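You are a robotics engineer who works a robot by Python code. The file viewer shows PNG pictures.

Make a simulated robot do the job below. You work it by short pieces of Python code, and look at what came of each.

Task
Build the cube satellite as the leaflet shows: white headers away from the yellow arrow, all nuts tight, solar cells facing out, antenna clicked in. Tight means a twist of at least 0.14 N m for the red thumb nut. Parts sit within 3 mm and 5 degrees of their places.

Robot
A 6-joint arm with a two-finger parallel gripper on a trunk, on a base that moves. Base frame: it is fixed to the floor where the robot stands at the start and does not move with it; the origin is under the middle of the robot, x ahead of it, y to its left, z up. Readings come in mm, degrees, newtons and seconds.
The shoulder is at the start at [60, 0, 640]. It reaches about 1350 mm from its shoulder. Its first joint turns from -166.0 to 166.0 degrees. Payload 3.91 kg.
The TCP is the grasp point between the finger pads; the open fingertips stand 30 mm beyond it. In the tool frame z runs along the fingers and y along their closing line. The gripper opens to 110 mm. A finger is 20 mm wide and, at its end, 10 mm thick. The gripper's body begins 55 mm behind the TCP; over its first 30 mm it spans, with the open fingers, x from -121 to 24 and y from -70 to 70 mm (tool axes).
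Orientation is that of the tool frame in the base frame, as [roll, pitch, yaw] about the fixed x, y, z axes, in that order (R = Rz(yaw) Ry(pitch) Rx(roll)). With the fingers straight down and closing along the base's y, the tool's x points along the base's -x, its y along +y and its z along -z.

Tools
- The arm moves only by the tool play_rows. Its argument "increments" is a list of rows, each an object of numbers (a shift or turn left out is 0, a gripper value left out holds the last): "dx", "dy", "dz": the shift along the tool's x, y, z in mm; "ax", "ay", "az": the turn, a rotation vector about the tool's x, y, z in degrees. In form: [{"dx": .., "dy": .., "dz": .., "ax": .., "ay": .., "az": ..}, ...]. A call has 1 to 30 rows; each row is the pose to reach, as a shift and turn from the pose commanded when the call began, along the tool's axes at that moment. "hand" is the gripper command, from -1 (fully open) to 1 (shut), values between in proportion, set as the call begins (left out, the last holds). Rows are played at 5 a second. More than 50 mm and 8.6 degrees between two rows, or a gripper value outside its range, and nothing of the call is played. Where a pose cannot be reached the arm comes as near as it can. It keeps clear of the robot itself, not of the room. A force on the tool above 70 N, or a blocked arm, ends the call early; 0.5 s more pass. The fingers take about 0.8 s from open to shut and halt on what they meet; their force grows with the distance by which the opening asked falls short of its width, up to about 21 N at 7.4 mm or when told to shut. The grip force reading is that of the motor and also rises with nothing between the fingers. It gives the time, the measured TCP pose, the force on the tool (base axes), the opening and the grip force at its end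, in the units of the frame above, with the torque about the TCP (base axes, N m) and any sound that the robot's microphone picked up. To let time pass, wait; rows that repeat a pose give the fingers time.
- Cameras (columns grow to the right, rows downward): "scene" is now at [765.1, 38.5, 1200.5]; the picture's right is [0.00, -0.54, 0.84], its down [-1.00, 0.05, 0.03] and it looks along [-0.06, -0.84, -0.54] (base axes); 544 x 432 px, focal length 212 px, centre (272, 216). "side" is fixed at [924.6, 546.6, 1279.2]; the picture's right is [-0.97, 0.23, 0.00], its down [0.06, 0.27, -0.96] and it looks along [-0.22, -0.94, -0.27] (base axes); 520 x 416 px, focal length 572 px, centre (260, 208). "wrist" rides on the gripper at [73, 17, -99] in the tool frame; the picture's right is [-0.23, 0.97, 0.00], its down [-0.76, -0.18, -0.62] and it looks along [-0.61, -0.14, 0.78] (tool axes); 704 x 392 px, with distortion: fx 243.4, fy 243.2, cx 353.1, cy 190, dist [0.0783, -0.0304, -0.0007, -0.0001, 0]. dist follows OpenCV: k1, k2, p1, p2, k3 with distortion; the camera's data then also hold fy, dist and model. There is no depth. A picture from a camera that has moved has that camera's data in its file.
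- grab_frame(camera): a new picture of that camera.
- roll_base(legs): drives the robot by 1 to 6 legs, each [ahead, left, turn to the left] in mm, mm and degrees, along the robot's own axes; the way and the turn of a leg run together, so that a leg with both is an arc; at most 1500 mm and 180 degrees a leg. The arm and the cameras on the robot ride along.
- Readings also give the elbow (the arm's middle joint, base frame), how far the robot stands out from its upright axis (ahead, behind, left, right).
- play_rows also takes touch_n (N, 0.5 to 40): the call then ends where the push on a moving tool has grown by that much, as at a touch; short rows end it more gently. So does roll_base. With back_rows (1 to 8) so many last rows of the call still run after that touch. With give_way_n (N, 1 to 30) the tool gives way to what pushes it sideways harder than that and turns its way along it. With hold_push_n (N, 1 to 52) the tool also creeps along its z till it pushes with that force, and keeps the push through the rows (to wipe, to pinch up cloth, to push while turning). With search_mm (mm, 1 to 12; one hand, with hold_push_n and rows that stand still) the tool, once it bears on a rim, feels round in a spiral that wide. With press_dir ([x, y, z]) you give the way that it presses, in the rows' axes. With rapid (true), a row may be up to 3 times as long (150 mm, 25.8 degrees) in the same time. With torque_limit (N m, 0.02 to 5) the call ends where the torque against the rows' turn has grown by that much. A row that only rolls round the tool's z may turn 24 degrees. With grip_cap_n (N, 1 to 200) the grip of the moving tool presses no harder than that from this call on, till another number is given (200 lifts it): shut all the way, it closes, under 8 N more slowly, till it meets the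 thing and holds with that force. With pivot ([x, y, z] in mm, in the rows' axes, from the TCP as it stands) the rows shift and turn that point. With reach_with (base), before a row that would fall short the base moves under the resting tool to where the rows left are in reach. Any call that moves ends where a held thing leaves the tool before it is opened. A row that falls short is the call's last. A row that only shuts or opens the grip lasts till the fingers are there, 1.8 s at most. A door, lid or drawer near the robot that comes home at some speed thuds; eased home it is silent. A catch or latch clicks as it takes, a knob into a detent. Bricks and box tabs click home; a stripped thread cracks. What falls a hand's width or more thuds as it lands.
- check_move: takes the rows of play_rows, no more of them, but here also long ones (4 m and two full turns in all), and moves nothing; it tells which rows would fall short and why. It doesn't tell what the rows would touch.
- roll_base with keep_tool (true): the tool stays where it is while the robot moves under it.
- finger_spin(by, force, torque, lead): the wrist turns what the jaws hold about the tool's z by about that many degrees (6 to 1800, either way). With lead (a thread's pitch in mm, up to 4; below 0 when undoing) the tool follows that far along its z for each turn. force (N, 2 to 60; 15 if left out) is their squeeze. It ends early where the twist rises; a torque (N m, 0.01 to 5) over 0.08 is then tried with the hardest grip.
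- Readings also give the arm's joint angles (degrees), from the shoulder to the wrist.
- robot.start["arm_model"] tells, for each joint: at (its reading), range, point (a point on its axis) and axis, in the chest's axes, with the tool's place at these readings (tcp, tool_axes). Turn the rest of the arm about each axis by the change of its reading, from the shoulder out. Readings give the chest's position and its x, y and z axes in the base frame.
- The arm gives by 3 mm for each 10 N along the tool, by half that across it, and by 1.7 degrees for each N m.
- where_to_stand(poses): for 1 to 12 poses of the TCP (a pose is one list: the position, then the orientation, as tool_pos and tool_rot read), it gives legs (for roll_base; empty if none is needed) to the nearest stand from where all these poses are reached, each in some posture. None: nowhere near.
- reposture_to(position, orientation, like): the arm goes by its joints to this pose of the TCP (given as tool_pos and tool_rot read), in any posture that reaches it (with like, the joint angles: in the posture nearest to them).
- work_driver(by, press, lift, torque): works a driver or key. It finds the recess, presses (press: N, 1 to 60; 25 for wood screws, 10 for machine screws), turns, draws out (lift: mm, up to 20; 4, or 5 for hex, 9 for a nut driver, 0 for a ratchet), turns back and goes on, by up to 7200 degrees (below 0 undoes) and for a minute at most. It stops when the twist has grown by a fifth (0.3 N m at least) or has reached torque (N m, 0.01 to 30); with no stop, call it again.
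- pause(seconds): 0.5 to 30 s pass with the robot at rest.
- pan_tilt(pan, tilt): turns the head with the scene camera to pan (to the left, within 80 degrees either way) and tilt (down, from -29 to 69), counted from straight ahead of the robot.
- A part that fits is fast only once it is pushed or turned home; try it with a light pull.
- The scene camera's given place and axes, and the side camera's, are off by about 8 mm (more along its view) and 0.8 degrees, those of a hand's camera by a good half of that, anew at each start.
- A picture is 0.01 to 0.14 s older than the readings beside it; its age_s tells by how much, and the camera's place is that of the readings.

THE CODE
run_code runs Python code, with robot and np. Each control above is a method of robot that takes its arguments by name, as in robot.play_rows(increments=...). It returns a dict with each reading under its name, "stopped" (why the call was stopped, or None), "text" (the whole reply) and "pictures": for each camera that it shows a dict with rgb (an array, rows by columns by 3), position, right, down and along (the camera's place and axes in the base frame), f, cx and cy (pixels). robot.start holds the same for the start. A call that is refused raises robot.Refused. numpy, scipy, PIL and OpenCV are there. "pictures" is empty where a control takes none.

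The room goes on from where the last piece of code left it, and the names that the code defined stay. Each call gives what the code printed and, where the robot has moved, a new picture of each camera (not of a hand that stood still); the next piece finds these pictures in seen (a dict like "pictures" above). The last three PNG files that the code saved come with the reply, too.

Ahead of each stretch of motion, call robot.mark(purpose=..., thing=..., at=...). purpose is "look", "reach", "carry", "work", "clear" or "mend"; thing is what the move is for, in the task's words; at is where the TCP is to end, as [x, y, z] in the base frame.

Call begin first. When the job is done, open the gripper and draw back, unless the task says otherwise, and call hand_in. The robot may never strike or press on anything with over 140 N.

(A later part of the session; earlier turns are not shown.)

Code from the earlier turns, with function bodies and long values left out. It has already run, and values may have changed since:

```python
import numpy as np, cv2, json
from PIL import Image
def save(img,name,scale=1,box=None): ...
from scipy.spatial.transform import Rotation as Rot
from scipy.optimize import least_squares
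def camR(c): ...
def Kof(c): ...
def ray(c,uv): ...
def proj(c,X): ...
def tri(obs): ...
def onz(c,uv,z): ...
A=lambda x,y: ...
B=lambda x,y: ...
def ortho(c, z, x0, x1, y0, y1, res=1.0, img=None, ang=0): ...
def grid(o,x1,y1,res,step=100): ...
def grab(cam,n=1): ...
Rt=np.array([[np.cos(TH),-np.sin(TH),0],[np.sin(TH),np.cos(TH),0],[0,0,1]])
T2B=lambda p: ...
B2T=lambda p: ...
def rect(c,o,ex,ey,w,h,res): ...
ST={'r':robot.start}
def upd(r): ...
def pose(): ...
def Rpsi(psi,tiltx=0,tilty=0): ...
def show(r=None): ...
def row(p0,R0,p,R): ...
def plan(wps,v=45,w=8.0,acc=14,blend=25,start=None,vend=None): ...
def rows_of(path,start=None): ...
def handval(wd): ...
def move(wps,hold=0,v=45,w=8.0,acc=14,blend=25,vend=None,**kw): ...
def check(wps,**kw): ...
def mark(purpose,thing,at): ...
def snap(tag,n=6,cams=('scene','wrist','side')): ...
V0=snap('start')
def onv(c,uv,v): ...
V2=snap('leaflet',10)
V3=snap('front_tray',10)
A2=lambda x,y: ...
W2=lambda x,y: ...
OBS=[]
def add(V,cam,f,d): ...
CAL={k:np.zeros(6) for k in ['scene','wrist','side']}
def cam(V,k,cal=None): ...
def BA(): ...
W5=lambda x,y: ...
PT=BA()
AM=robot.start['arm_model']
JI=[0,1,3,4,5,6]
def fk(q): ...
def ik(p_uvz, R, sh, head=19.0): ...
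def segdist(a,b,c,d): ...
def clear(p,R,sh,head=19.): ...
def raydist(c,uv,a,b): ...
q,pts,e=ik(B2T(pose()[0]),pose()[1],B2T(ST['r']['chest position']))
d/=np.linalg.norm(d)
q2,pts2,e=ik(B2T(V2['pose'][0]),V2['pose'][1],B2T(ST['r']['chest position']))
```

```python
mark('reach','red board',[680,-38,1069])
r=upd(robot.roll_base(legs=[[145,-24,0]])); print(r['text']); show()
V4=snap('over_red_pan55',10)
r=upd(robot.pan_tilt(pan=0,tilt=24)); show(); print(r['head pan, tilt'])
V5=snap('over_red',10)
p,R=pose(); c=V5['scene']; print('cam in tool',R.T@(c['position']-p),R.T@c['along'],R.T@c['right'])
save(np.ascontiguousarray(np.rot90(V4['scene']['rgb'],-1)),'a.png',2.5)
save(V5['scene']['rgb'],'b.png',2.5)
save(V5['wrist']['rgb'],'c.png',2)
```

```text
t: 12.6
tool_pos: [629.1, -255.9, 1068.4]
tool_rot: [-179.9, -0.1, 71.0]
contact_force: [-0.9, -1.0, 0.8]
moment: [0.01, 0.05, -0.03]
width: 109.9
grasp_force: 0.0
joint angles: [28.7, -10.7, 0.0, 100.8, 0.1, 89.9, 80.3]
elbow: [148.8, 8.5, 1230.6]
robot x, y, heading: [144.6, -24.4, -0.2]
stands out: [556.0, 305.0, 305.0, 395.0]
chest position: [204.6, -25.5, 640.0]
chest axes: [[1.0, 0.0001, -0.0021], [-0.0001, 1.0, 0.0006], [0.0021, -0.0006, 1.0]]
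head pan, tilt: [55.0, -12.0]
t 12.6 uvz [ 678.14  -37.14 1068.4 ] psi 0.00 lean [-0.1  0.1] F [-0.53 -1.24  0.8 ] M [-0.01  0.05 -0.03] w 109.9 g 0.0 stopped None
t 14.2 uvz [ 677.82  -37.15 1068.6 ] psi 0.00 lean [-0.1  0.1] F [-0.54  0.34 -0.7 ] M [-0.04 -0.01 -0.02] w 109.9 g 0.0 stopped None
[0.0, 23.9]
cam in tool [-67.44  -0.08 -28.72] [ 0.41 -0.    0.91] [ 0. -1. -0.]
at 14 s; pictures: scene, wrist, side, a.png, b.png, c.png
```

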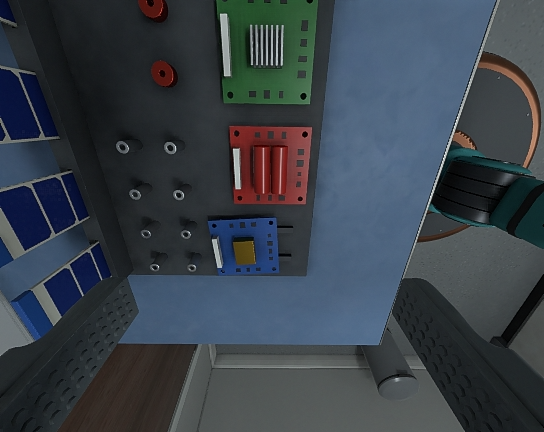

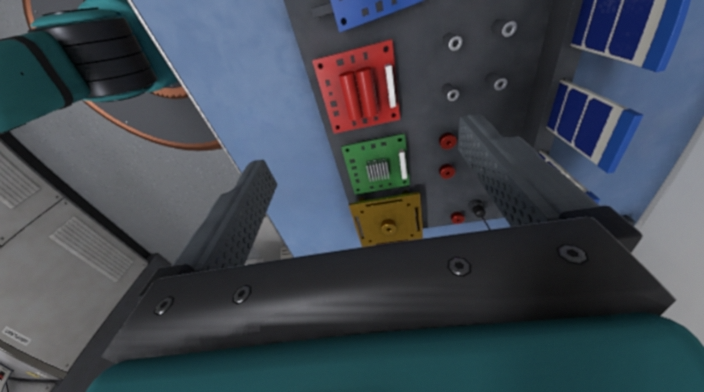

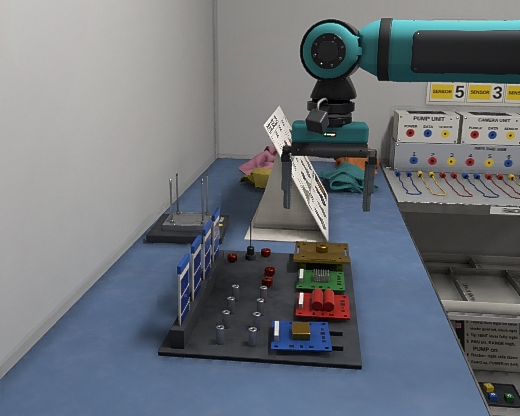

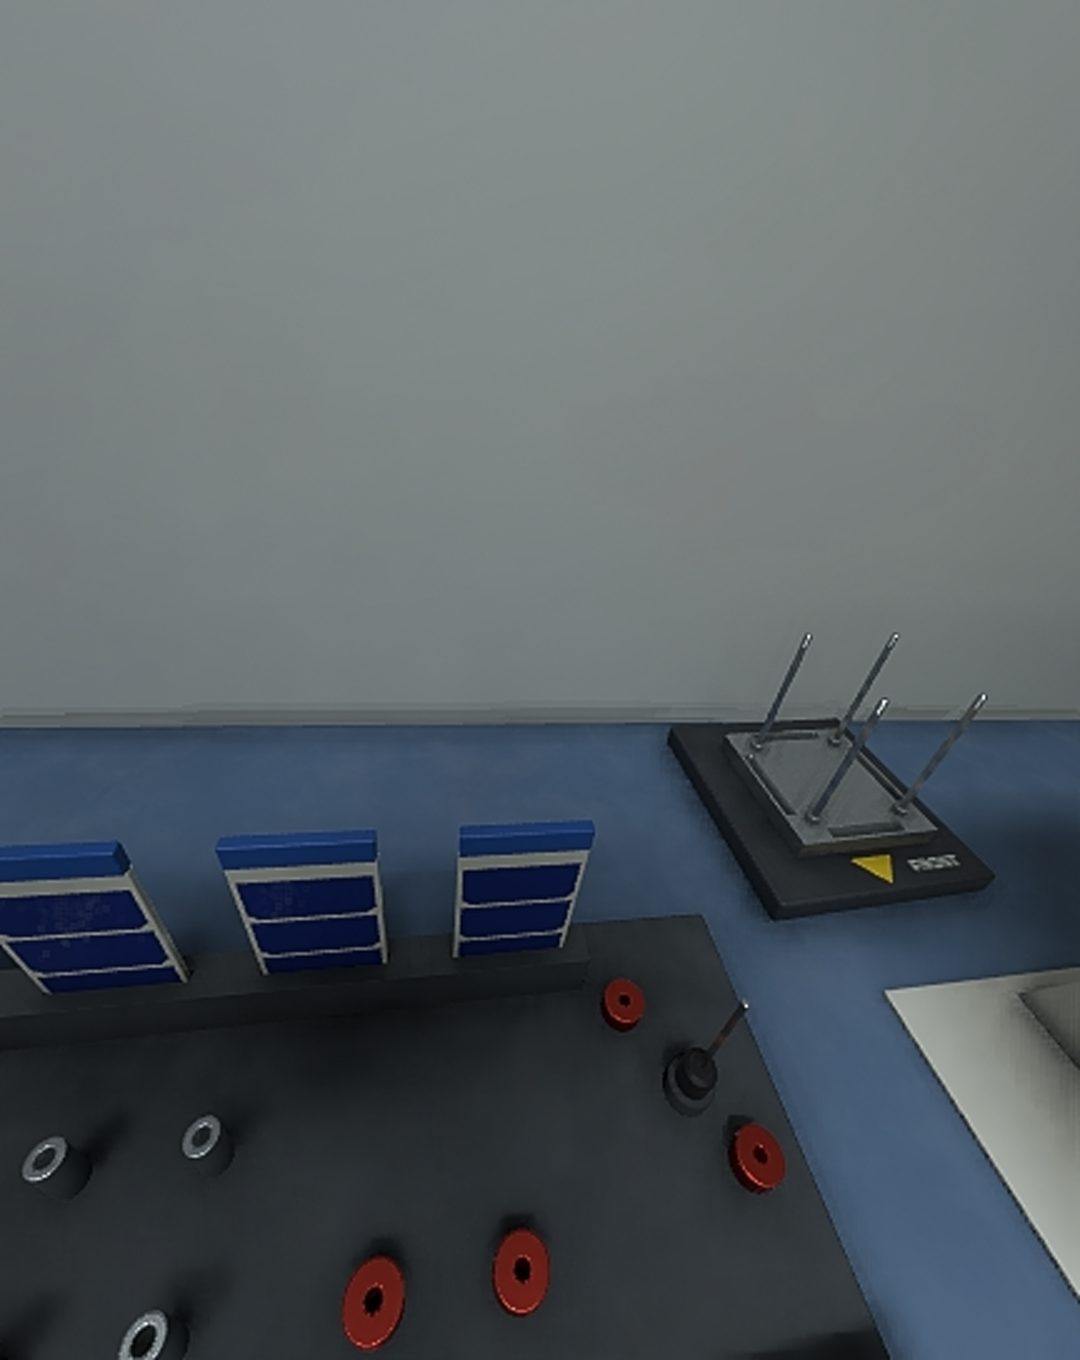

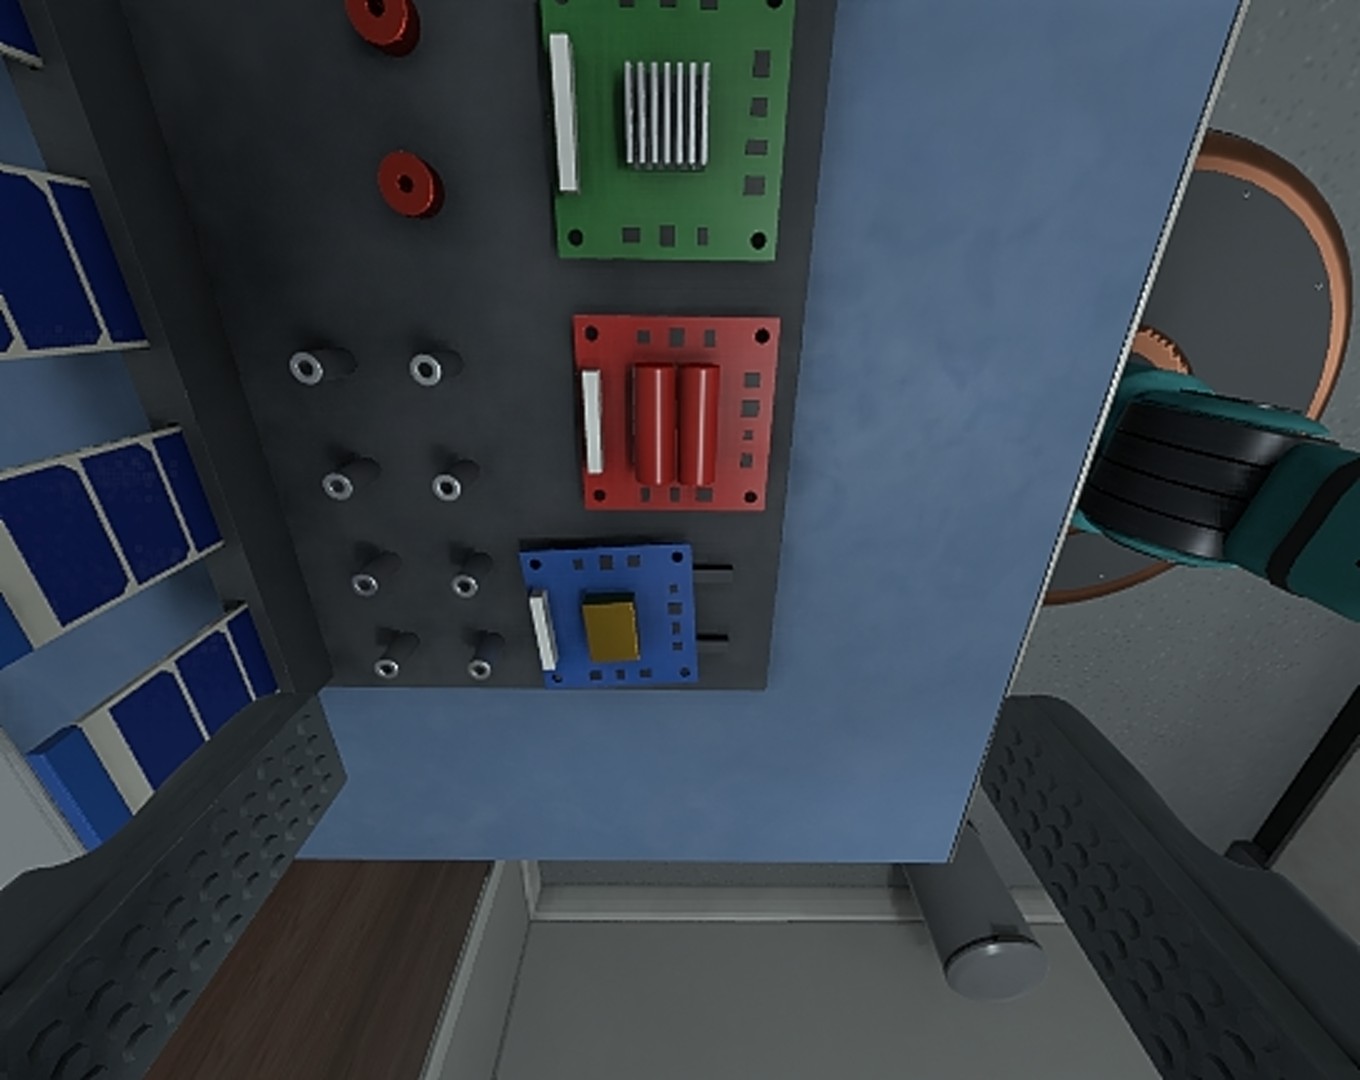

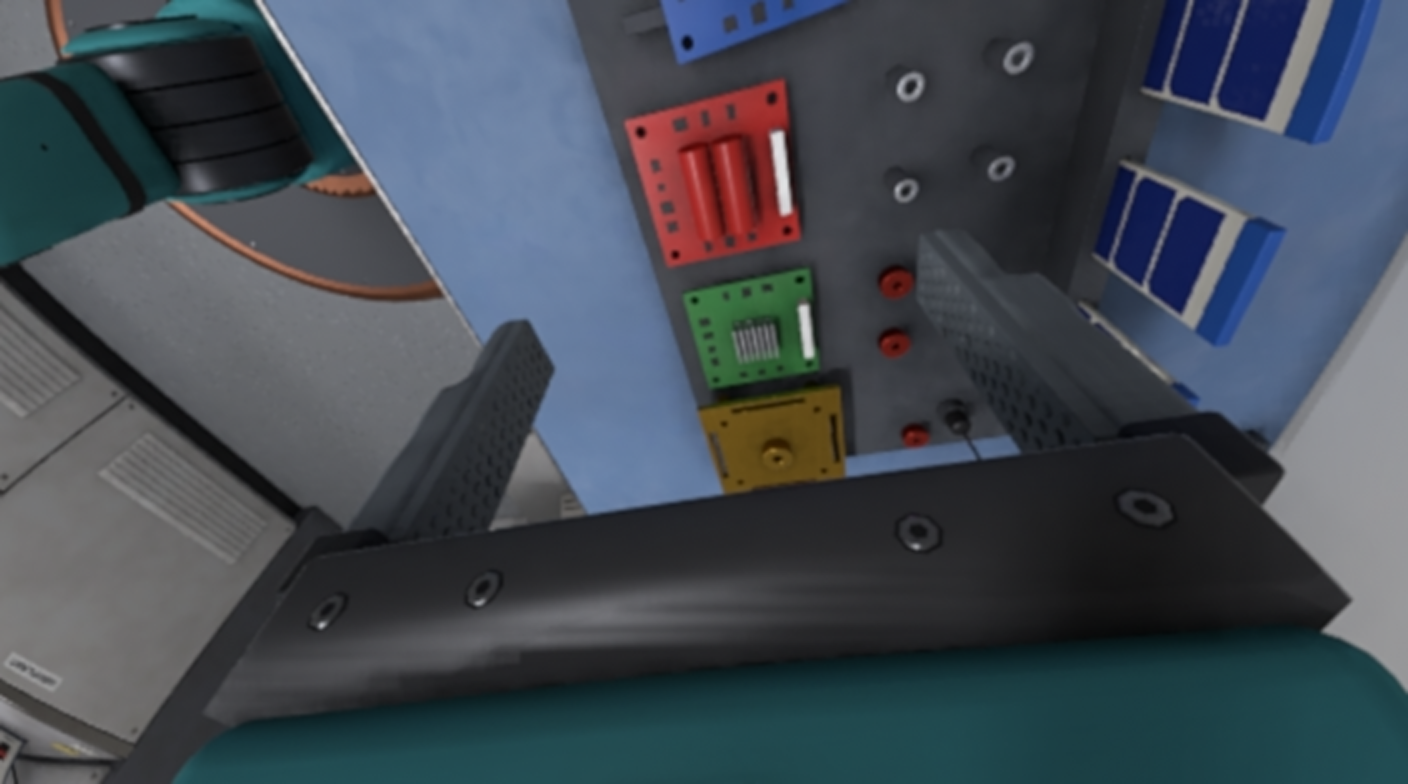

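```python
S25=lambda x,y:((x+.5)/2.5-.5,(y+.5)/2.5-.5)
add(V5,'scene',S25,dict(rBR=(591,333),rFR=(762,335),rBL=(599,495),rFL=(750,497),gBL=(575,237),gFL=(758,240),bBR=(535,564),bFR=(677,556),bBL=(557,678),bFL=(684,672),sb4=(306,368),sf4=(425,369),sb3=(337,486),sf3=(446,486),sb2=(364,583),sf2=(464,584),sb1=(386,667),sf1=(479,668),nD=(405,183),nC=(376,7),c1=(766,688)))
add(V5,'wrist',W2,dict(rFL=(640,132),rBL=(771,98),rFR=(675,254),rBR=(787,230),gFL=(694,300),gBL=(799,280),gFR=(715,380),gBR=(809,363),bFR=(687,42),sf3=(910,86),sb3=(1017,57),sf4=(905,189),sb4=(1000,167),nD=(897,285),nC=(895,346),nB=(916,438),boss=(777,457),tFL=(709,423),tBL=(821,406)))
add(V4,'scene',A2,dict(rodBL=(808,634),rodBR=(895,633),rodFL=(884,699),rodFR=(983,695),nA=(624,1000),nB=(760,1155),nC=(522,1269),nD=(373,1300),sb4=(201,1137),sb3=(45,1160),sf4=(143,1337),ant=(745,1003),jBL=(669,727),jFL=(774,907),jFR=(994,871)))
PT=BA()
for k,v in PT.items(): print(k,v)
for k in ['scene','wrist']:
    c=cam(V5,k);p,R=V5['pose']; print(k,R.T@(c['position']-p))
save(V4['scene']['rgb'],'a.png',10,(240,25,380,175))
save(V5['scene']['rgb'],'b.png',5,(0,230,200,432))
save(V5['wrist']['rgb'],'c.png',5,(400,90,704,330))
```

```text
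rms px 0.53257447711326 {'scene': array([ 3.63,  4.85, -9.83, -0.54,  0.19, -0.24]), 'wrist': array([-4.26,  0.04,  3.29, -0.09, -0.05, -0.3 ]), 'side': array([ 3.65, -1.16, -2.6 ,  0.06, -0.  , -0.48])}
ant [ 822.62 -277.75  943.11]
bBL [741.83  89.77 868.99]
bBR [746.08  17.99 869.71]
bFL [670.17  85.23 869.27]
bFR [674.47  13.57 869.49]
boss [ 678.43 -264.89  896.33]
c1 [621.82 107.69 856.54]
c2 [909.45 105.03 857.82]
gBL [ 714.84 -126.1   869.81]
gBR [ 714.96 -198.23  867.61]
gFL [ 643.08 -125.28  869.5 ]
gFR [ 642.01 -197.18  869.95]
jBL [1066.07 -360.25  871.8 ]
jFL [ 898.66 -363.48  872.46]
jFR [ 910.75 -540.35  869.25]
lbf [ 657.29 -831.82  857.28]
lbn [ 660.97 -413.43  857.33]
ltf [ 806.14 -832.63 1115.3 ]
ltn [ 811.51 -414.57 1115.53]
nA [ 858.15 -255.07  871.08]
nB [ 792.99 -294.71  871.8 ]
nC [ 775.73 -192.52  872.04]
nD [ 776.02 -142.59  872.54]
rBL [711.72 -19.02 869.11]
rBR [711.03 -91.04 869.93]
rFL [639.91 -18.35 870.34]
rFR [638.97 -90.4  869.64]
rodBL [1021.48 -411.86  989.6 ]
rodBR [1025.29 -484.38  988.86]
rodFL [ 948.66 -413.49  990.06]
rodFR [ 952.09 -486.22  989.94]
sb1 [826.02  71.12 883.81]
sb2 [825.46  21.38 883.63]
sb3 [825.17 -27.84 883.96]
sb4 [824.68 -77.77 883.88]
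sf1 [777.71  71.71 883.74]
sf2 [777.55  21.92 883.44]
sf3 [777.25 -27.82 883.61]
sf4 [776.77 -77.56 883.87]
tBL [ 716.54 -229.21  882.95]
tFL [ 641.6  -227.17  888.63]
scene [-66.99  -3.7  -39.67]
wrist [ 71.47  13.02 -98.36]
at 14 s; pictures: a.png, b.png, c.png
```

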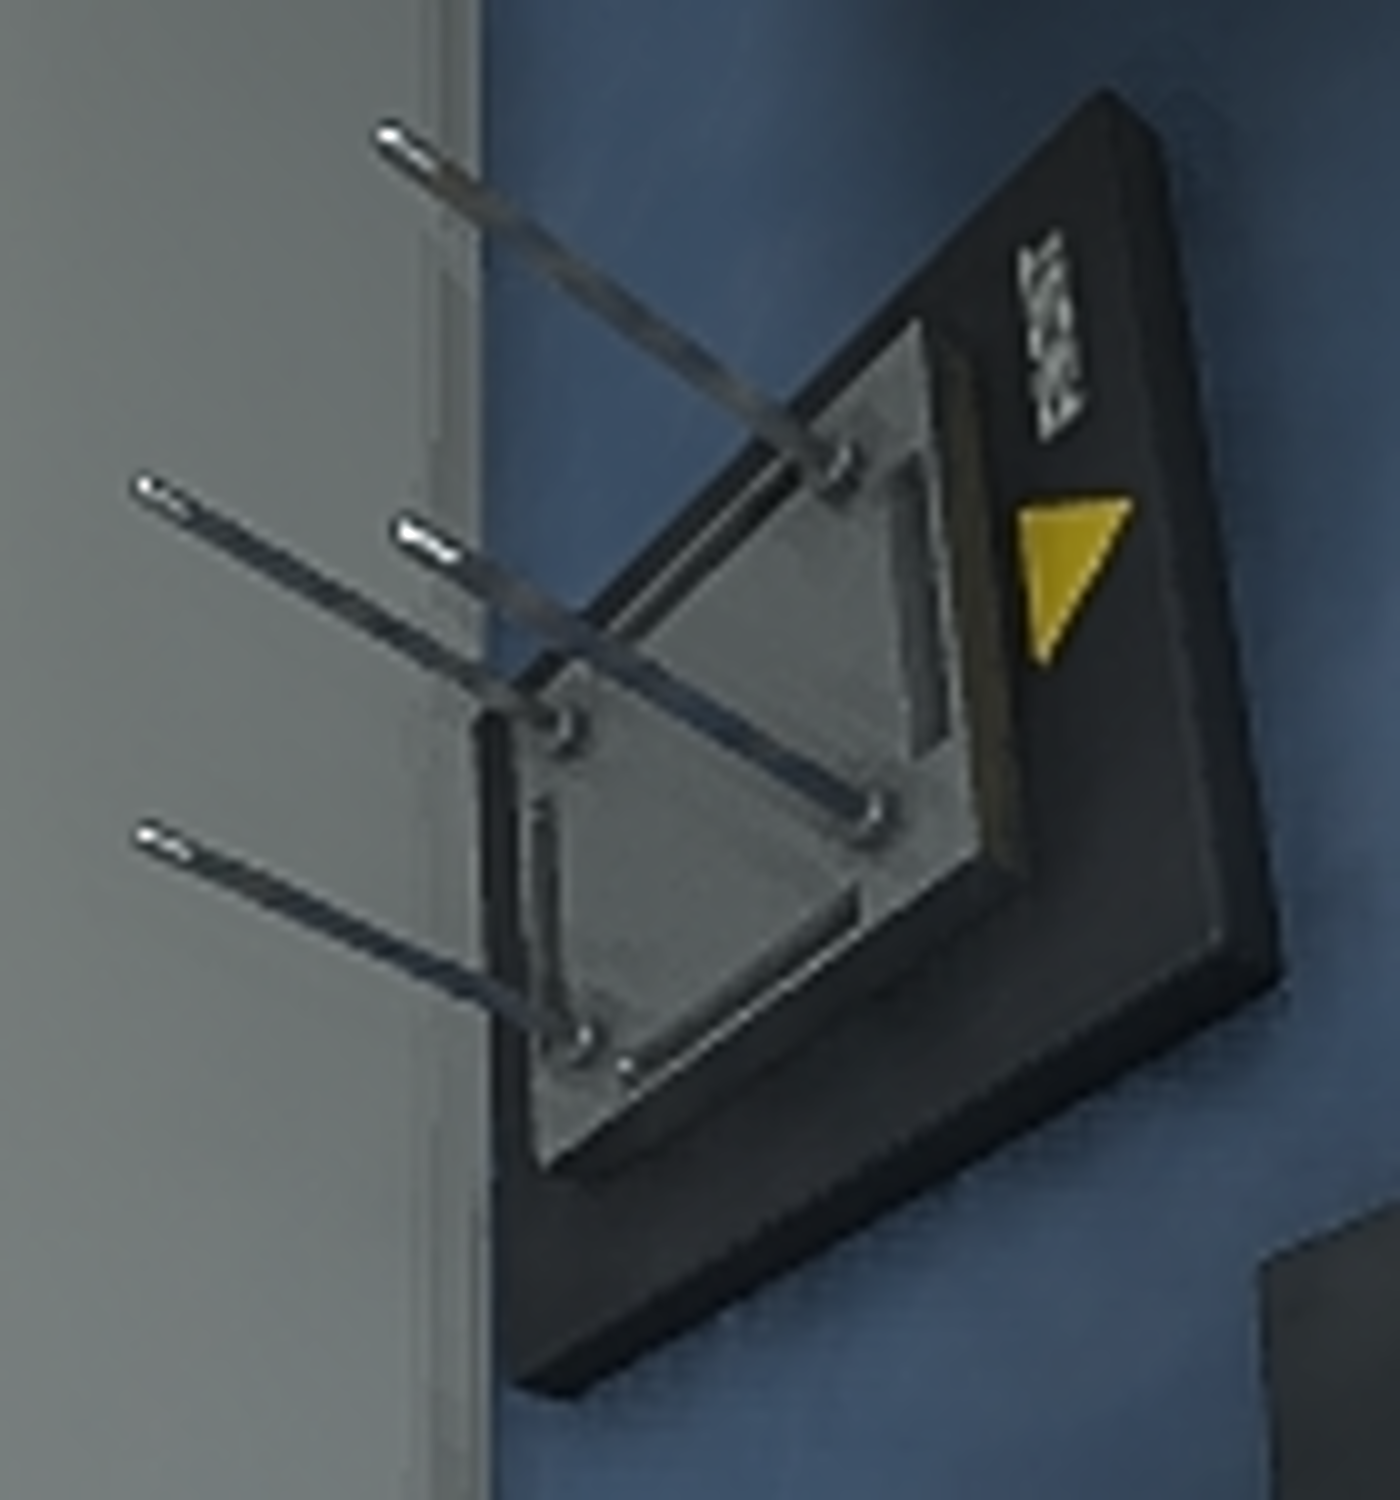

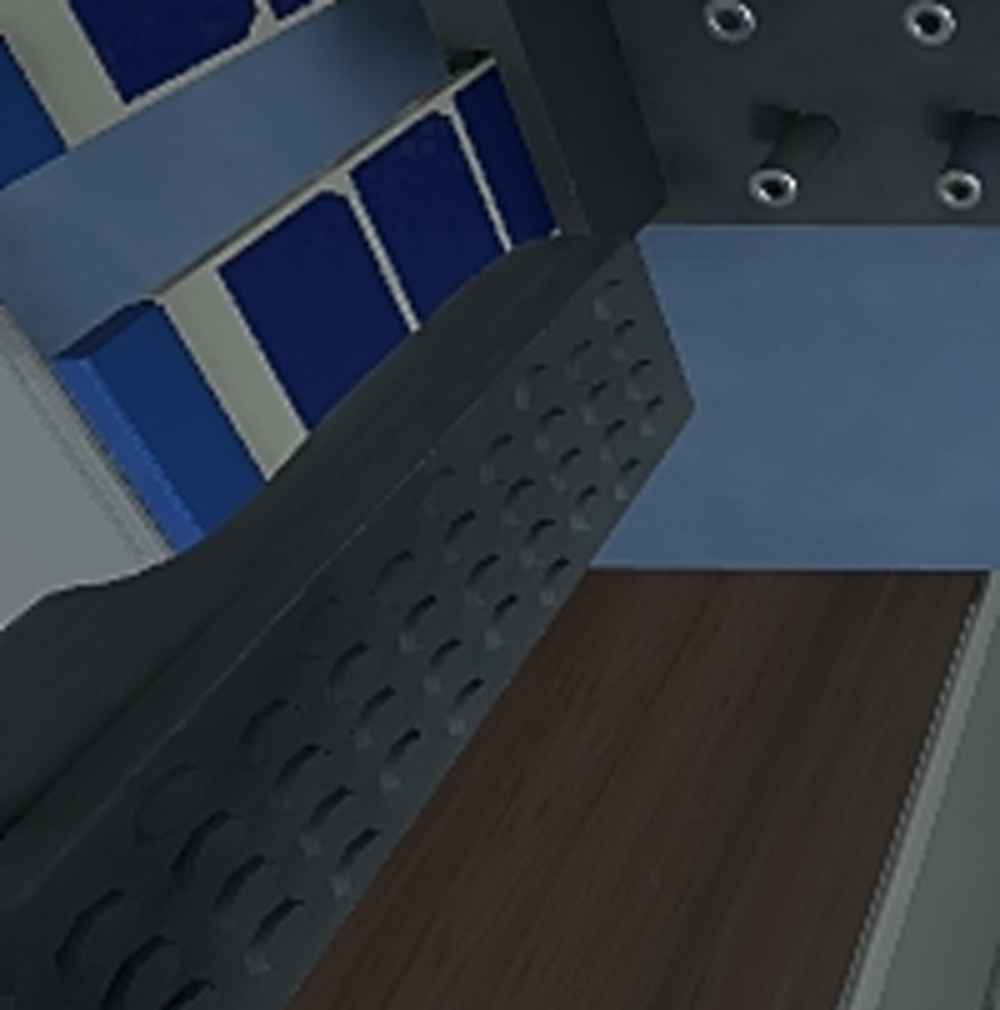

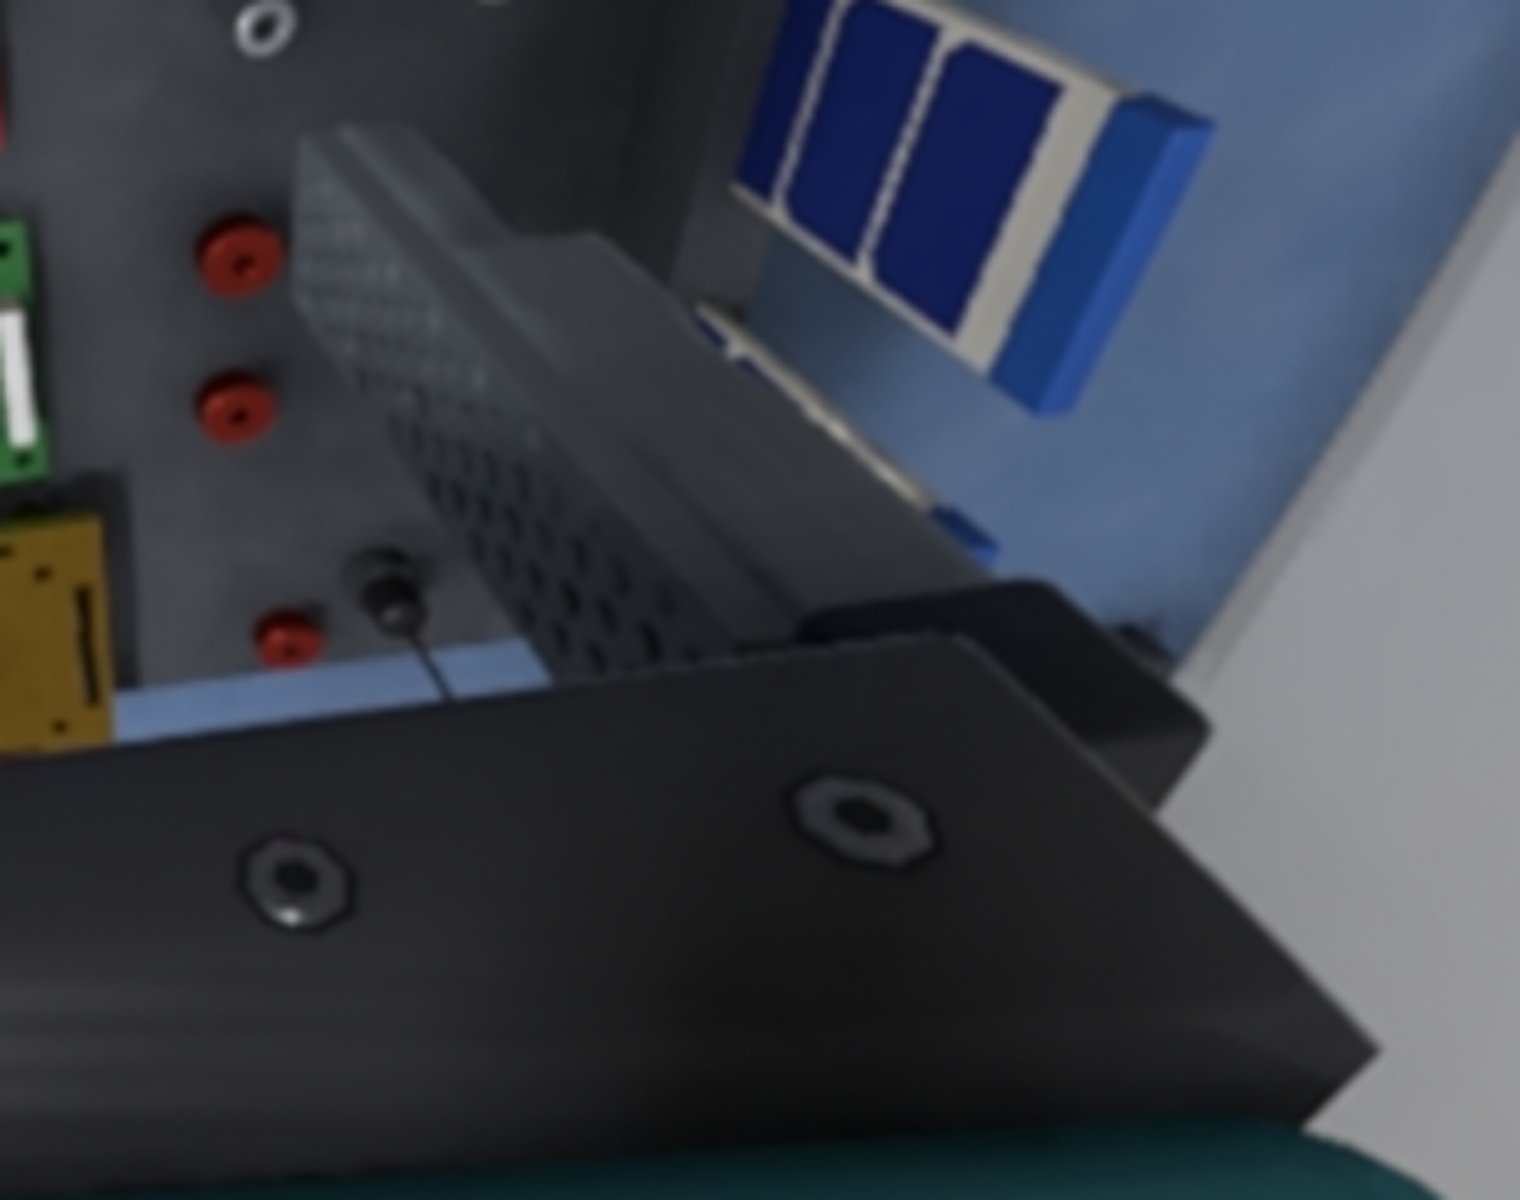

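```python
def totool(V,X): p,R=V['pose']; return (np.array(X)-p)@R
for n,a,b in [('+y -x',(126,277),(458,148.6)),('+y +x',(138.4,310.6),(460.6,117)),('-y -x',(401.7,278.5),(276.3,185.3)),('-y +x',(391.7,311),(263.8,160.8))]:
    X,e=tri([(cam(V5,'scene'),a),(cam(V5,'wrist'),b)]); print(n,totool(V5,X),e)
def ontoolplane(V,k,uv,ax,val):
    c=cam(V,k);p,R=V['pose']; o=R.T@(c['position']-p); d=R.T@ray(c,uv); return o+d*(val-o[ax])/d[ax]
for uv in [(591.6,216.6),(675.5,299.5),(151,281),(103,358)]: print('rail',ontoolplane(V5,'wrist',uv,0,20))
for uv in [(640,318),(703,355),(90,391)]: print('teal',ontoolplane(V5,'wrist',uv,0,22))

from scipy.ndimage import map_coordinates, gaussian_filter1d
def edges(img,xy,nrm,rng=2.5,sign=None,chan=None):
    """offset along nrm of the strongest colour edge near xy, and its strength"""
    s=np.arange(-rng-1.5,rng+1.51,0.25); tg=np.c_[-nrm[:,1],nrm[:,0]]
    prof=0
    for t in (-0.5,0,0.5):
        Q=(xy[:,None,:]+s[None,:,None]*nrm[:,None,:]+t*tg[:,None,:]).astype(np.float32)
        prof=prof+cv2.remap(img,Q[...,0],Q[...,1],cv2.INTER_CUBIC,borderMode=cv2.BORDER_REPLICATE)/3
    g=gaussian_filter1d(prof,1.6,axis=1,order=1)*4
    m=np.linalg.norm(g,axis=2) if chan is None else np.maximum(g@np.array(chan,float),0)
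    wgt=np.exp(-0.5*(s/(rng*0.9))**2)*(np.abs(s)<=rng)
    pk=(m>=np.roll(m,1,1))&(m>=np.roll(m,-1,1))
    i=np.clip(np.argmax(m*wgt*pk,1),1,len(s)-2); n=np.arange(len(i))
    a,b,c=m[n,i-1],m[n,i],m[n,i+1]; d=np.clip(0.5*(a-c)/np.minimum(a-2*b+c,-1e-6),-1,1)
    st=b*pk[n,i]*(np.abs(s[i])<=rng)
    H,W=img.shape[:2]; st=st*((xy[:,0]>4)&(xy[:,0]<W-5)&(xy[:,1]>4)&(xy[:,1]<H-5))
    return s[i]+d*0.25,st
def circ(c,r,n=24,a0=0,a1=360):
    a=np.radians(a0+(np.arange(n)+.5)*(a1-a0)/n); e=np.c_[np.cos(a),np.sin(a),0*a]
    return np.array(c)+r*e, np.c_[-e[:,1],e[:,0],0*a]
def seg(a,b,n=16):
    a=np.array(a,float);b=np.array(b,float);t=(np.arange(n)+.5)/n
    return a+t[:,None]*(b-a), np.tile((b-a)/np.linalg.norm(b-a),(n,1))
def cat(L): return np.vstack([l[0] for l in L]),np.vstack([l[1] for l in L])
def sil(base,axis,r,s0,s1,o,n=12):
    base=np.array(base,float);axis=np.array(axis,float)
    d=o-base; d=d-axis*(d@axis); D=np.linalg.norm(d); d/=D; e=np.cross(axis,d); k=r/D
    return cat([seg(base+axis*s0+r*(k*d+sg*np.sqrt(1-k*k)*e),base+axis*s1+r*(k*d+sg*np.sqrt(1-k*k)*e),n) for sg in (1,-1)])
def Rz(a): return Rot.from_euler('z',a,degrees=True).as_matrix()
def xf(prim,R,t): return prim[0]@R.T+t, prim[1]@R.T
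def overlay(c,pts,box,scale,name=None,col=(255,255,0),gain=1.0):
    x0,y0,x1,y1=[int(b) for b in box]; x0=max(x0,0);y0=max(y0,0)
    im=np.clip(cv2.resize(c['f32'][y0:y1,x0:x1],None,fx=scale,fy=scale,interpolation=cv2.INTER_CUBIC)*gain,0,255).astype(np.uint8)
    for q in np.array(pts).reshape(-1,2):
        if np.all(np.abs(q)<5000): cv2.circle(im,(int(round(((q[0]-x0+.5)*scale-.5)*4)),int(round(((q[1]-y0+.5)*scale-.5)*4))),4,col,-1,cv2.LINE_AA,2)
    if name: Image.fromarray(im).save(name)
    return im
# mask of the gripper in the hand cameras, for an opening w
def gripmask(V,k,w,grow=4):
    c=cam(V,k);p,R=V['pose'];H,W=c['rgb'].shape[:2]; m=np.zeros((H,W),np.uint8)
    def box(x0,x1,y0,y1,z0,z1):
        g=np.array([[x,y,z] for x in (x0,x1) for y in np.linspace(y0,y1,6) for z in np.linspace(z0,z1,12)])@R.T+p
        q=(g-c['position'])@camR(c); ok=(q[:,2]>3)&(np.hypot(q[:,0],q[:,1])/np.maximum(q[:,2],1e-3)<(2.0 if k=='wrist' else 9))
        if ok.sum()>2: cv2.fillConvexPoly(m,cv2.convexHull(proj(c,g[ok]).astype(np.int32)),1)
    for s in (1,-1):
        box(-9,9,s*w/2,s*(w/2+9),10,30); box(-11,11,s*w/2,s*(w/2+15),-55,12)
    if k=='wrist': cv2.fillConvexPoly(m,np.array([[150,280],[592,215],[704,320],[704,392],[80,392]]),1)
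    return cv2.dilate(m,np.ones((2*grow+1,2*grow+1),np.uint8))
ims=[]
for k in ['scene','wrist']:
    m=gripmask(V5,k,110,1); im=V5[k]['rgb'].copy(); im[cv2.morphologyEx(m,cv2.MORPH_GRADIENT,np.ones((2,2),np.uint8))>0]=(255,255,0); save(im,k+'_m.png',2)
```

```text
+y -x [-9.56 54.77 27.21] [array([-1.9,  0.1]), array([-1.1, -0.3])]
+y +x [ 9.3  55.09 27.49] [array([-2.4,  0.3]), array([-1.7, -0.4])]
-y -x [-10.16 -55.94  25.82] [array([2.2, 0.5]), array([ 1. , -0.7])]
-y +x [  7.95 -56.14  26.35] [array([0.9, 0.3]), array([ 0.5, -0.3])]
rail [ 20.    56.12 -57.15]
rail [ 20.    55.99 -76.67]
rail [ 20.   -58.9  -57.82]
rail [ 20.   -57.02 -77.21]
teal [ 22.    47.47 -79.61]
teal [ 22.    51.88 -85.91]
teal [ 22.   -52.09 -84.09]
at 14 s; pictures: scene_m.png, wrist_m.png
```

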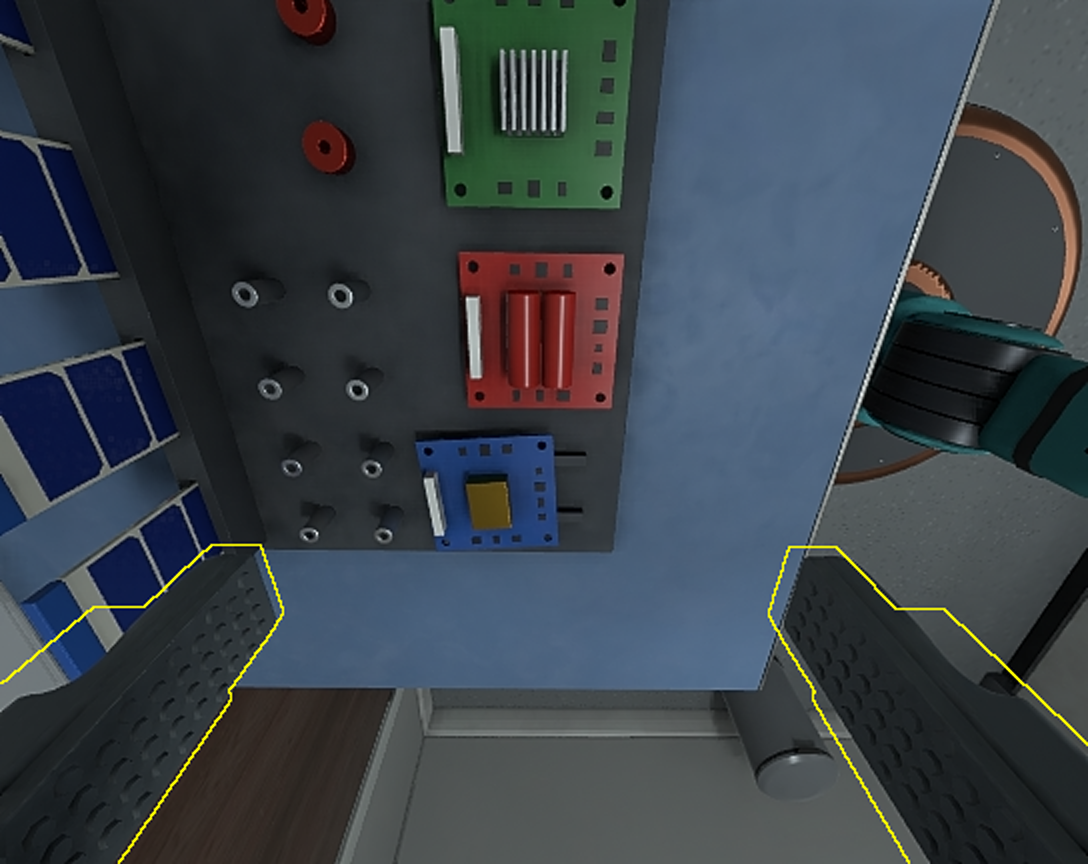

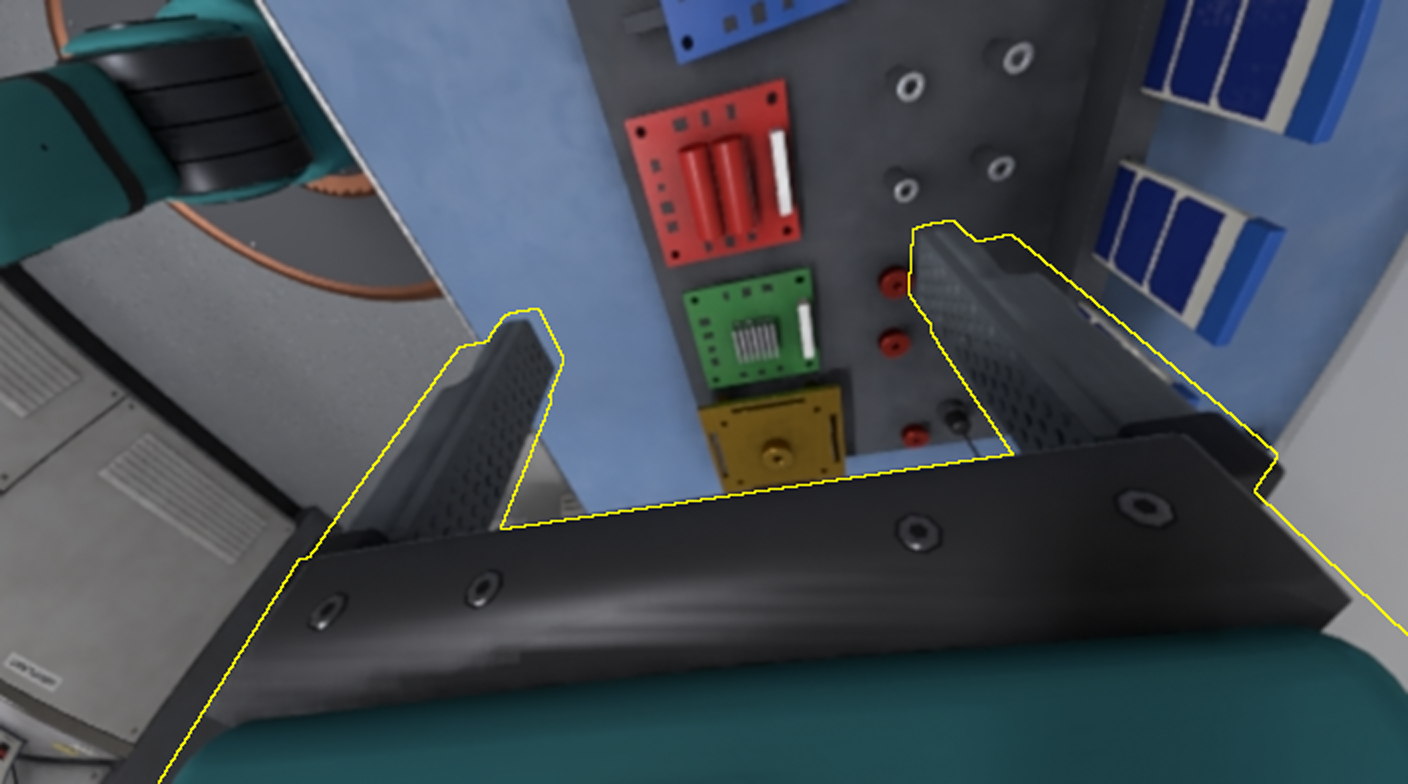

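```python
import time
PR={}; SG={}   # parameters and priors (mean, sigma)
def par(n,val,sig=None,mean=None):
    PR[n]=np.atleast_1d(np.array(val,float)).copy()
    if sig is not None: SG[n]=(np.atleast_1d(np.array(val if mean is None else mean,float)).copy(),np.broadcast_to(np.array(sig,float),PR[n].shape).copy())
for k,s in [('scene',1),('wrist',.55),('side',1)]:
    par('cal_'+k,CAL[k],[6*s]*3+[.6*s]*3,np.zeros(6)); par('int_'+k,[0,0],[1e-4,1e-4])
def vid(V): return V['tag']
def headkey(V): return 'head_%.0f_%.0f'%tuple(np.round(V['r']['head pan, tilt'])+0.0)
def tcam(V,k,Q=None):
    """camera in the table frame, corrected"""
    Q=Q or PR; c=dict(V[k]); R=camR(c); p=np.array(c['position'],float); x=Q['cal_'+k]
    U,_,Vt=np.linalg.svd(R); R=U@Vt
    p=p+R@x[:3]; R=R@Rot.from_rotvec(x[3:6],degrees=True).as_matrix()
    if k!='side':
        n='nz_'+vid(V)
        if n in Q:
            d=Q[n]; D=Rot.from_rotvec(d[3:],degrees=True).as_matrix(); t=V['pose'][0]
            p=t+d[:3]+D@(p-t); R=D@R
    s,k1=Q['int_'+k]; c['f']=c['f']*(1+s)
    if 'fy' in c: c['fy']=c['fy']*(1+s)
    if k1!=0:
        d=np.array(c.get('dist',np.zeros(5)),float).copy(); d[0]+=k1; c['dist']=d
    c['position']=B2T(p); c['right'],c['down'],c['along']=(Rt.T@R).T; return c
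def tpose(V,Q=None):
    Q=Q or PR; p,R=V['pose']; n='nz_'+vid(V)
    if n in Q: d=Q[n]; p=p+d[:3]; R=Rot.from_rotvec(d[3:],degrees=True).as_matrix()@R
    return B2T(p),Rt.T@R
def boardprim(R,t,o,Q):
    hs,ho,hr,th=Q['bd']; ol=R.T@(o-t); L=[]
    for i in range(4):
        Rk=Rz(90*i); z=-th if (Rk.T@ol)[0]>hs else 0
        if i==0: L+=[xf(seg([hs,-41,z],[hs,-30,z],4),Rk,0),xf(seg([hs,30,z],[hs,41,z],4),Rk,0)]
        else: L.append(xf(seg([hs,-41,z],[hs,41,z],24),Rk,0))
        c=Rk@np.array([ho,ho,0]); a=np.degrees(np.arctan2(ol[1]-c[1],ol[0]-c[0]))
        L.append(circ(c,hr,8,a-105,a+105))
    return xf(cat(L),R,t)
def f_board(n): return lambda Q,o,V:boardprim(Rz(Q[n][2]),np.array([Q[n][0],Q[n][1],Q['bz'][0]]),o,Q)
def f_sp(n): return lambda Q,o,V:cat([circ([*Q[n],Q['spd'][0]],Q['spd'][1],14),circ([*Q[n],Q['spd'][0]],Q['spd'][2],8)])
def f_nut(n):
    def f(Q,o,V):
        c=np.array([*Q[n],Q['nd'][0]]); a=np.degrees(np.arctan2(o[1]-c[1],o[0]-c[0]))
        return cat([circ(c,Q['nd'][1],16,a+80,a+280),circ(c,Q['nd'][2],10)])
    return f
RODS={'BL':(1,1),'BR':(1,-1),'FL':(-1,1),'FR':(-1,-1)}
def rodxy(n,Q=None):
    Q=Q or PR; j=Q['jig']; return j[:2]+Rz(j[2])[:2,:2]@(np.array(RODS[n])*Q['bd'][1])
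def f_rod(n,z0=900,z1=978): return lambda Q,o,V:sil([*rodxy(n,Q),0],[0,0,1],Q['rr'][0],z0,z1,o,14)
def f_fing(k):
    def f(Q,o,V):
        dy,h0,h1,zt=Q['fing']; w=V['r']['width']/2+dy; sx=1 if k=='scene' else -1; L=[]
        for s in (1,-1): L+=[seg([sx*h0,s*w,-10],[sx*h1,s*w,24],14),seg([-6,s*w,zt],[6,s*w,zt],8)]
        p,R=tpose(V,Q); return xf(cat(L),R,p)
    return f
ITEMS=[]
def item(V,k,name,fn,mask=True,w=1.0,chan=None):
    if k!='side' and 'nz_'+vid(V) not in PR: par('nz_'+vid(V),np.zeros(6),[.15]*3+[.04]*3)
    if mask and k!='side' and 'mask_'+k not in V: V['mask_'+k]=gripmask(V,k,V['r']['width'],2)
    return dict(V=V,k=k,name=name,fn=fn,mask=mask and k!='side',w=w,chan=chan)
def measure(it,rng,thr=4):
    V,k=it['V'],it['k']; c=tcam(V,k); it['o']=c['position'].copy()
    X,T=it['fn'](PR,it['o'],V); xy=proj(c,X); t=proj(c,X+T*.1)-xy; t/=np.linalg.norm(t,axis=1)[:,None]+1e-12; n=np.c_[-t[:,1],t[:,0]]
    q=(X-c['position'])@camR(c); front=(q[:,2]>5)&(np.hypot(q[:,0],q[:,1])<1.7*q[:,2])
    xy=np.where(front[:,None],xy,-50)
    d,st=edges(V[k]['f32'],xy,n,rng,chan=it['chan']); ok=(st>thr)&front
    if it['mask']:
        m=V['mask_'+k]; ij=np.clip(np.round(xy).astype(int),0,[m.shape[1]-1,m.shape[0]-1]); ok&=m[ij[:,1],ij[:,0]]==0
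    it['ok']=ok; it['pt']=(xy+d[:,None]*n)[ok]; it['n']=n[ok]; it['wt']=np.minimum(st[ok]/15,1)*it['w']
class Track(dict):
    def __init__(s,d): super().__init__(d); s.used=set()
    def __getitem__(s,k): s.used.add(k); return super().__getitem__(k)
def ires(it,Q,cc):
    key=(id(it['V']),it['k'])
    if cc is None: c=tcam(it['V'],it['k'],Q)
    else:
        if key not in cc: cc[key]=tcam(it['V'],it['k'],Q)
        c=cc[key]
    if it.get('point') is not None: return (proj(c,it['fn'](Q,None,it['V']))-it['point']).ravel()
    X,_=it['fn'](Q,it['o'],it['V']); return ((proj(c,X[it['ok']]).reshape(-1,2)-it['pt'])*it['n']).sum(1)
def pitem(V,k,name,fn,uv,w=1.0):
    it=item(V,k,name,fn,False,w); it['point']=np.array(uv,float); it['wt']=np.full(it['point'].size,w); it['ok']=np.ones(1,bool); return it
def fit(items,free=None,rngs=(3,2,1.5,1.2),sig=0.35,verbose=True,inner=2):
    for rng in rngs:
        for it in items:
            if it.get('point') is None: measure(it,rng)
        its=[it for it in items if it['ok'].sum()>0]
        for it in its:
            Q=Track(PR); ires(it,Q,None); it['dep']=Q.used
        names=[n for n in PR if (free is None or n in free) and any(n in it['dep'] for it in its)]
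        off=dict(zip(names,np.r_[0,np.cumsum([len(PR[n]) for n in names])])); N=sum(len(PR[n]) for n in names)
        for _ in range(inner):
            cc={}; r0=[ires(it,PR,cc) for it in its]; J=[np.zeros((len(r),N)) for r in r0]
            for n in names:
                for j in range(len(PR[n])):
                    h=1e-5 if n.startswith('int_') else 1e-3
                    Q=dict(PR); Q[n]=PR[n].copy(); Q[n][j]+=h; c2={} if n[:3] in('cal','int','nz_') else cc
                    for i,it in enumerate(its):
                        if n in it['dep']: J[i][:,off[n]+j]=(ires(it,Q,c2)-r0[i])/h
            Jf=np.vstack(J); rf=np.concatenate(r0); w0=np.concatenate([it['wt'] for it in its]); dx=np.zeros(N)
            for _ in range(6):
                rr=rf+Jf@dx; w=w0**2/sig**2/(1+(rr/(max(rng/4,.4)))**2)
                Hh=Jf.T@(Jf*w[:,None]); g=Jf.T@(rf*w)
                for n in names:
                    i=np.arange(off[n],off[n]+len(PR[n]))
                    if n in SG: Hh[i,i]+=1/SG[n][1]**2; g[i]+=(PR[n]-SG[n][0])/SG[n][1]**2
                    else: Hh[i,i]+=1e-3
                dx=-np.linalg.solve(Hh,g)
            for n in names: PR[n]=PR[n]+dx[off[n]:off[n]+len(PR[n])]
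    sd=np.sqrt(np.diag(np.linalg.inv(Hh))); SD={n:sd[off[n]:off[n]+len(PR[n])] for n in names}
    rr=rf+Jf@dx
    if verbose: print('edge fit: n',len(rr),'median |r| %.2f px'%np.median(np.abs(rr)),'within .5 px %.2f'%np.mean(np.abs(rr)<.5))
    return SD
def report(SD,skip=('nz_',)):
    for n in SD:
        if not n.startswith(skip): print(' ',n,np.round(PR[n],4 if n[:3]=='int' else 2).tolist(),'+-',np.round(SD[n],4 if n[:3]=='int' else 2).tolist())
def draw(items,V,k,box,scale,name=None,gain=1.0):
    c=tcam(V,k); pts=[proj(c,it['fn'](PR,c['position'],V)[0]) for it in items if it['V'] is V and it['k']==k and it.get('point') is None]
    return overlay(c,np.vstack(pts),box,scale,name,gain=gain)
par('bd',[43,36,3.2,2],[2,1,1,1]); par('bz',[869.6])
for n,c in [('red','r'),('green','g'),('blue','b')]:
    q=np.array([PT[c+s][:2] for s in ['BL','BR','FL','FR']]); d=q[0]+q[1]-q[2]-q[3]; par(n,[*q.mean(0),np.degrees(np.arctan2(d[1],d[0]))])
SP=['s%s%d'%(a,i) for a in 'fb' for i in (1,2,3,4)]; NUT=['nA','nB','nC','nD']
for n in SP+NUT: par(n,PT[n][:2])
par('spd',[883.8,6,3.2]); par('nd',[872,10,3]); par('jig',[986.9,-449,2]); par('rr',[2.5]); par('fing',[0,10,9,28])
for V in [V0,V3,V4,V5]:
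    for k in ['scene','wrist']:
        if V is V4 and k=='wrist': continue
        ITEMS+=[item(V,k,n,f_board(n)) for n in ['red','green','blue']]+[item(V,k,n,f_sp(n),w=.7) for n in SP]+[item(V,k,n,f_nut(n),w=.7) for n in NUT]
for V,k in [(V3,'scene'),(V4,'scene'),(V0,'side')]: ITEMS+=[item(V,k,'rod'+n,f_rod(n,905),mask=False) for n in RODS]
ITEMS+=[item(V0,'side',n,f_board(n),w=.5) for n in ['red','green','blue']]+[item(V0,'side',n,f_sp(n),w=.3) for n in SP]
ITEMS+=[item(V,k,'fing',f_fing(k),mask=False) for V,k in [(V5,'scene'),(V5,'wrist'),(V3,'wrist'),(V0,'wrist')]]
t=time.time(); SD=fit(ITEMS); print(time.time()-t); report(SD,('xx',))
draw(ITEMS,V5,'scene',(100,0,420,340),4,'a.png'); draw(ITEMS,V5,'wrist',(240,0,540,260),4,'b.png'); draw(ITEMS,V3,'scene',(200,80,544,432),4,'c.png')
```

```text
edge fit: n 3780 median |r| 0.15 px within .5 px 0.91
14.222956657409668
  cal_scene [2.15, 4.36, -10.1, -0.61, 0.31, -0.35] +- [0.06, 0.15, 0.1, 0.03, 0.03, 0.01]
  int_scene [-0.0, 0.0001] +- [0.0001, 0.0001]
  cal_wrist [-3.39, -1.16, 3.39, -0.23, -0.08, -0.23] +- [0.08, 0.19, 0.07, 0.04, 0.02, 0.02]
  int_wrist [-0.0, -0.0] +- [0.0001, 0.0001]
  cal_side [1.36, -3.4, -1.03, -0.05, 0.09, -0.83] +- [1.19, 1.32, 1.21, 0.08, 0.06, 0.1]
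  int_side [-0.0, 0.0] +- [0.0001, 0.0001]
  bd [43.04, 35.98, 2.81, 0.73] +- [0.03, 0.03, 0.03, 0.09]
  bz [870.05] +- [0.25]
  red [675.52, -54.85, -0.43] +- [0.14, 0.13, 0.04]
  green [678.87, -161.95, -0.44] +- [0.15, 0.18, 0.05]
  blue [708.23, 51.57, 3.62] +- [0.15, 0.12, 0.06]
  sf1 [777.37, 72.08] +- [0.23, 0.2]
  sf2 [777.09, 22.05] +- [0.23, 0.21]
  sf3 [776.9, -27.73] +- [0.19, 0.16]
  sf4 [776.52, -77.72] +- [0.19, 0.16]
  sb1 [825.41, 71.56] +- [0.26, 0.22]
  sb2 [825.0, 21.69] +- [0.24, 0.2]
  sb3 [824.93, -28.05] +- [0.21, 0.16]
  sb4 [824.52, -78.04] +- [0.21, 0.17]
  nA [858.15, -255.54] +- [0.31, 0.31]
  nB [793.36, -295.68] +- [0.25, 0.33]
  nC [775.86, -192.63] +- [0.21, 0.23]
  nD [776.3, -142.78] +- [0.2, 0.19]
  spd [884.67, 6.01, 2.81] +- [0.25, 0.03, 0.04]
  nd [873.13, 9.76, 2.67] +- [0.3, 0.06, 0.05]
  jig [987.9, -449.18, 2.56] +- [0.45, 0.48, 0.07]
  rr [2.32] +- [0.04]
  fing [1.58, 11.13, 11.01, 29.03] +- [0.14, 0.23, 0.23, 0.27]
  nz_start [-0.1, 0.05, 0.23, -0.09, -0.04, -0.02] +- [0.13, 0.14, 0.14, 0.03, 0.03, 0.02]
  nz_front_tray [0.42, -0.12, -0.33, 0.01, -0.02, 0.0] +- [0.12, 0.12, 0.12, 0.03, 0.03, 0.02]
  nz_over_red_pan55 [0.2, -0.05, -0.22, 0.04, -0.03, 0.02] +- [0.12, 0.13, 0.13, 0.03, 0.03, 0.03]
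  nz_over_red [-0.53, 0.12, 0.31, 0.02, 0.1, -0.06] +- [0.12, 0.12, 0.11, 0.03, 0.03, 0.02]
at 14 s; pictures: a.png, b.png, c.png
```

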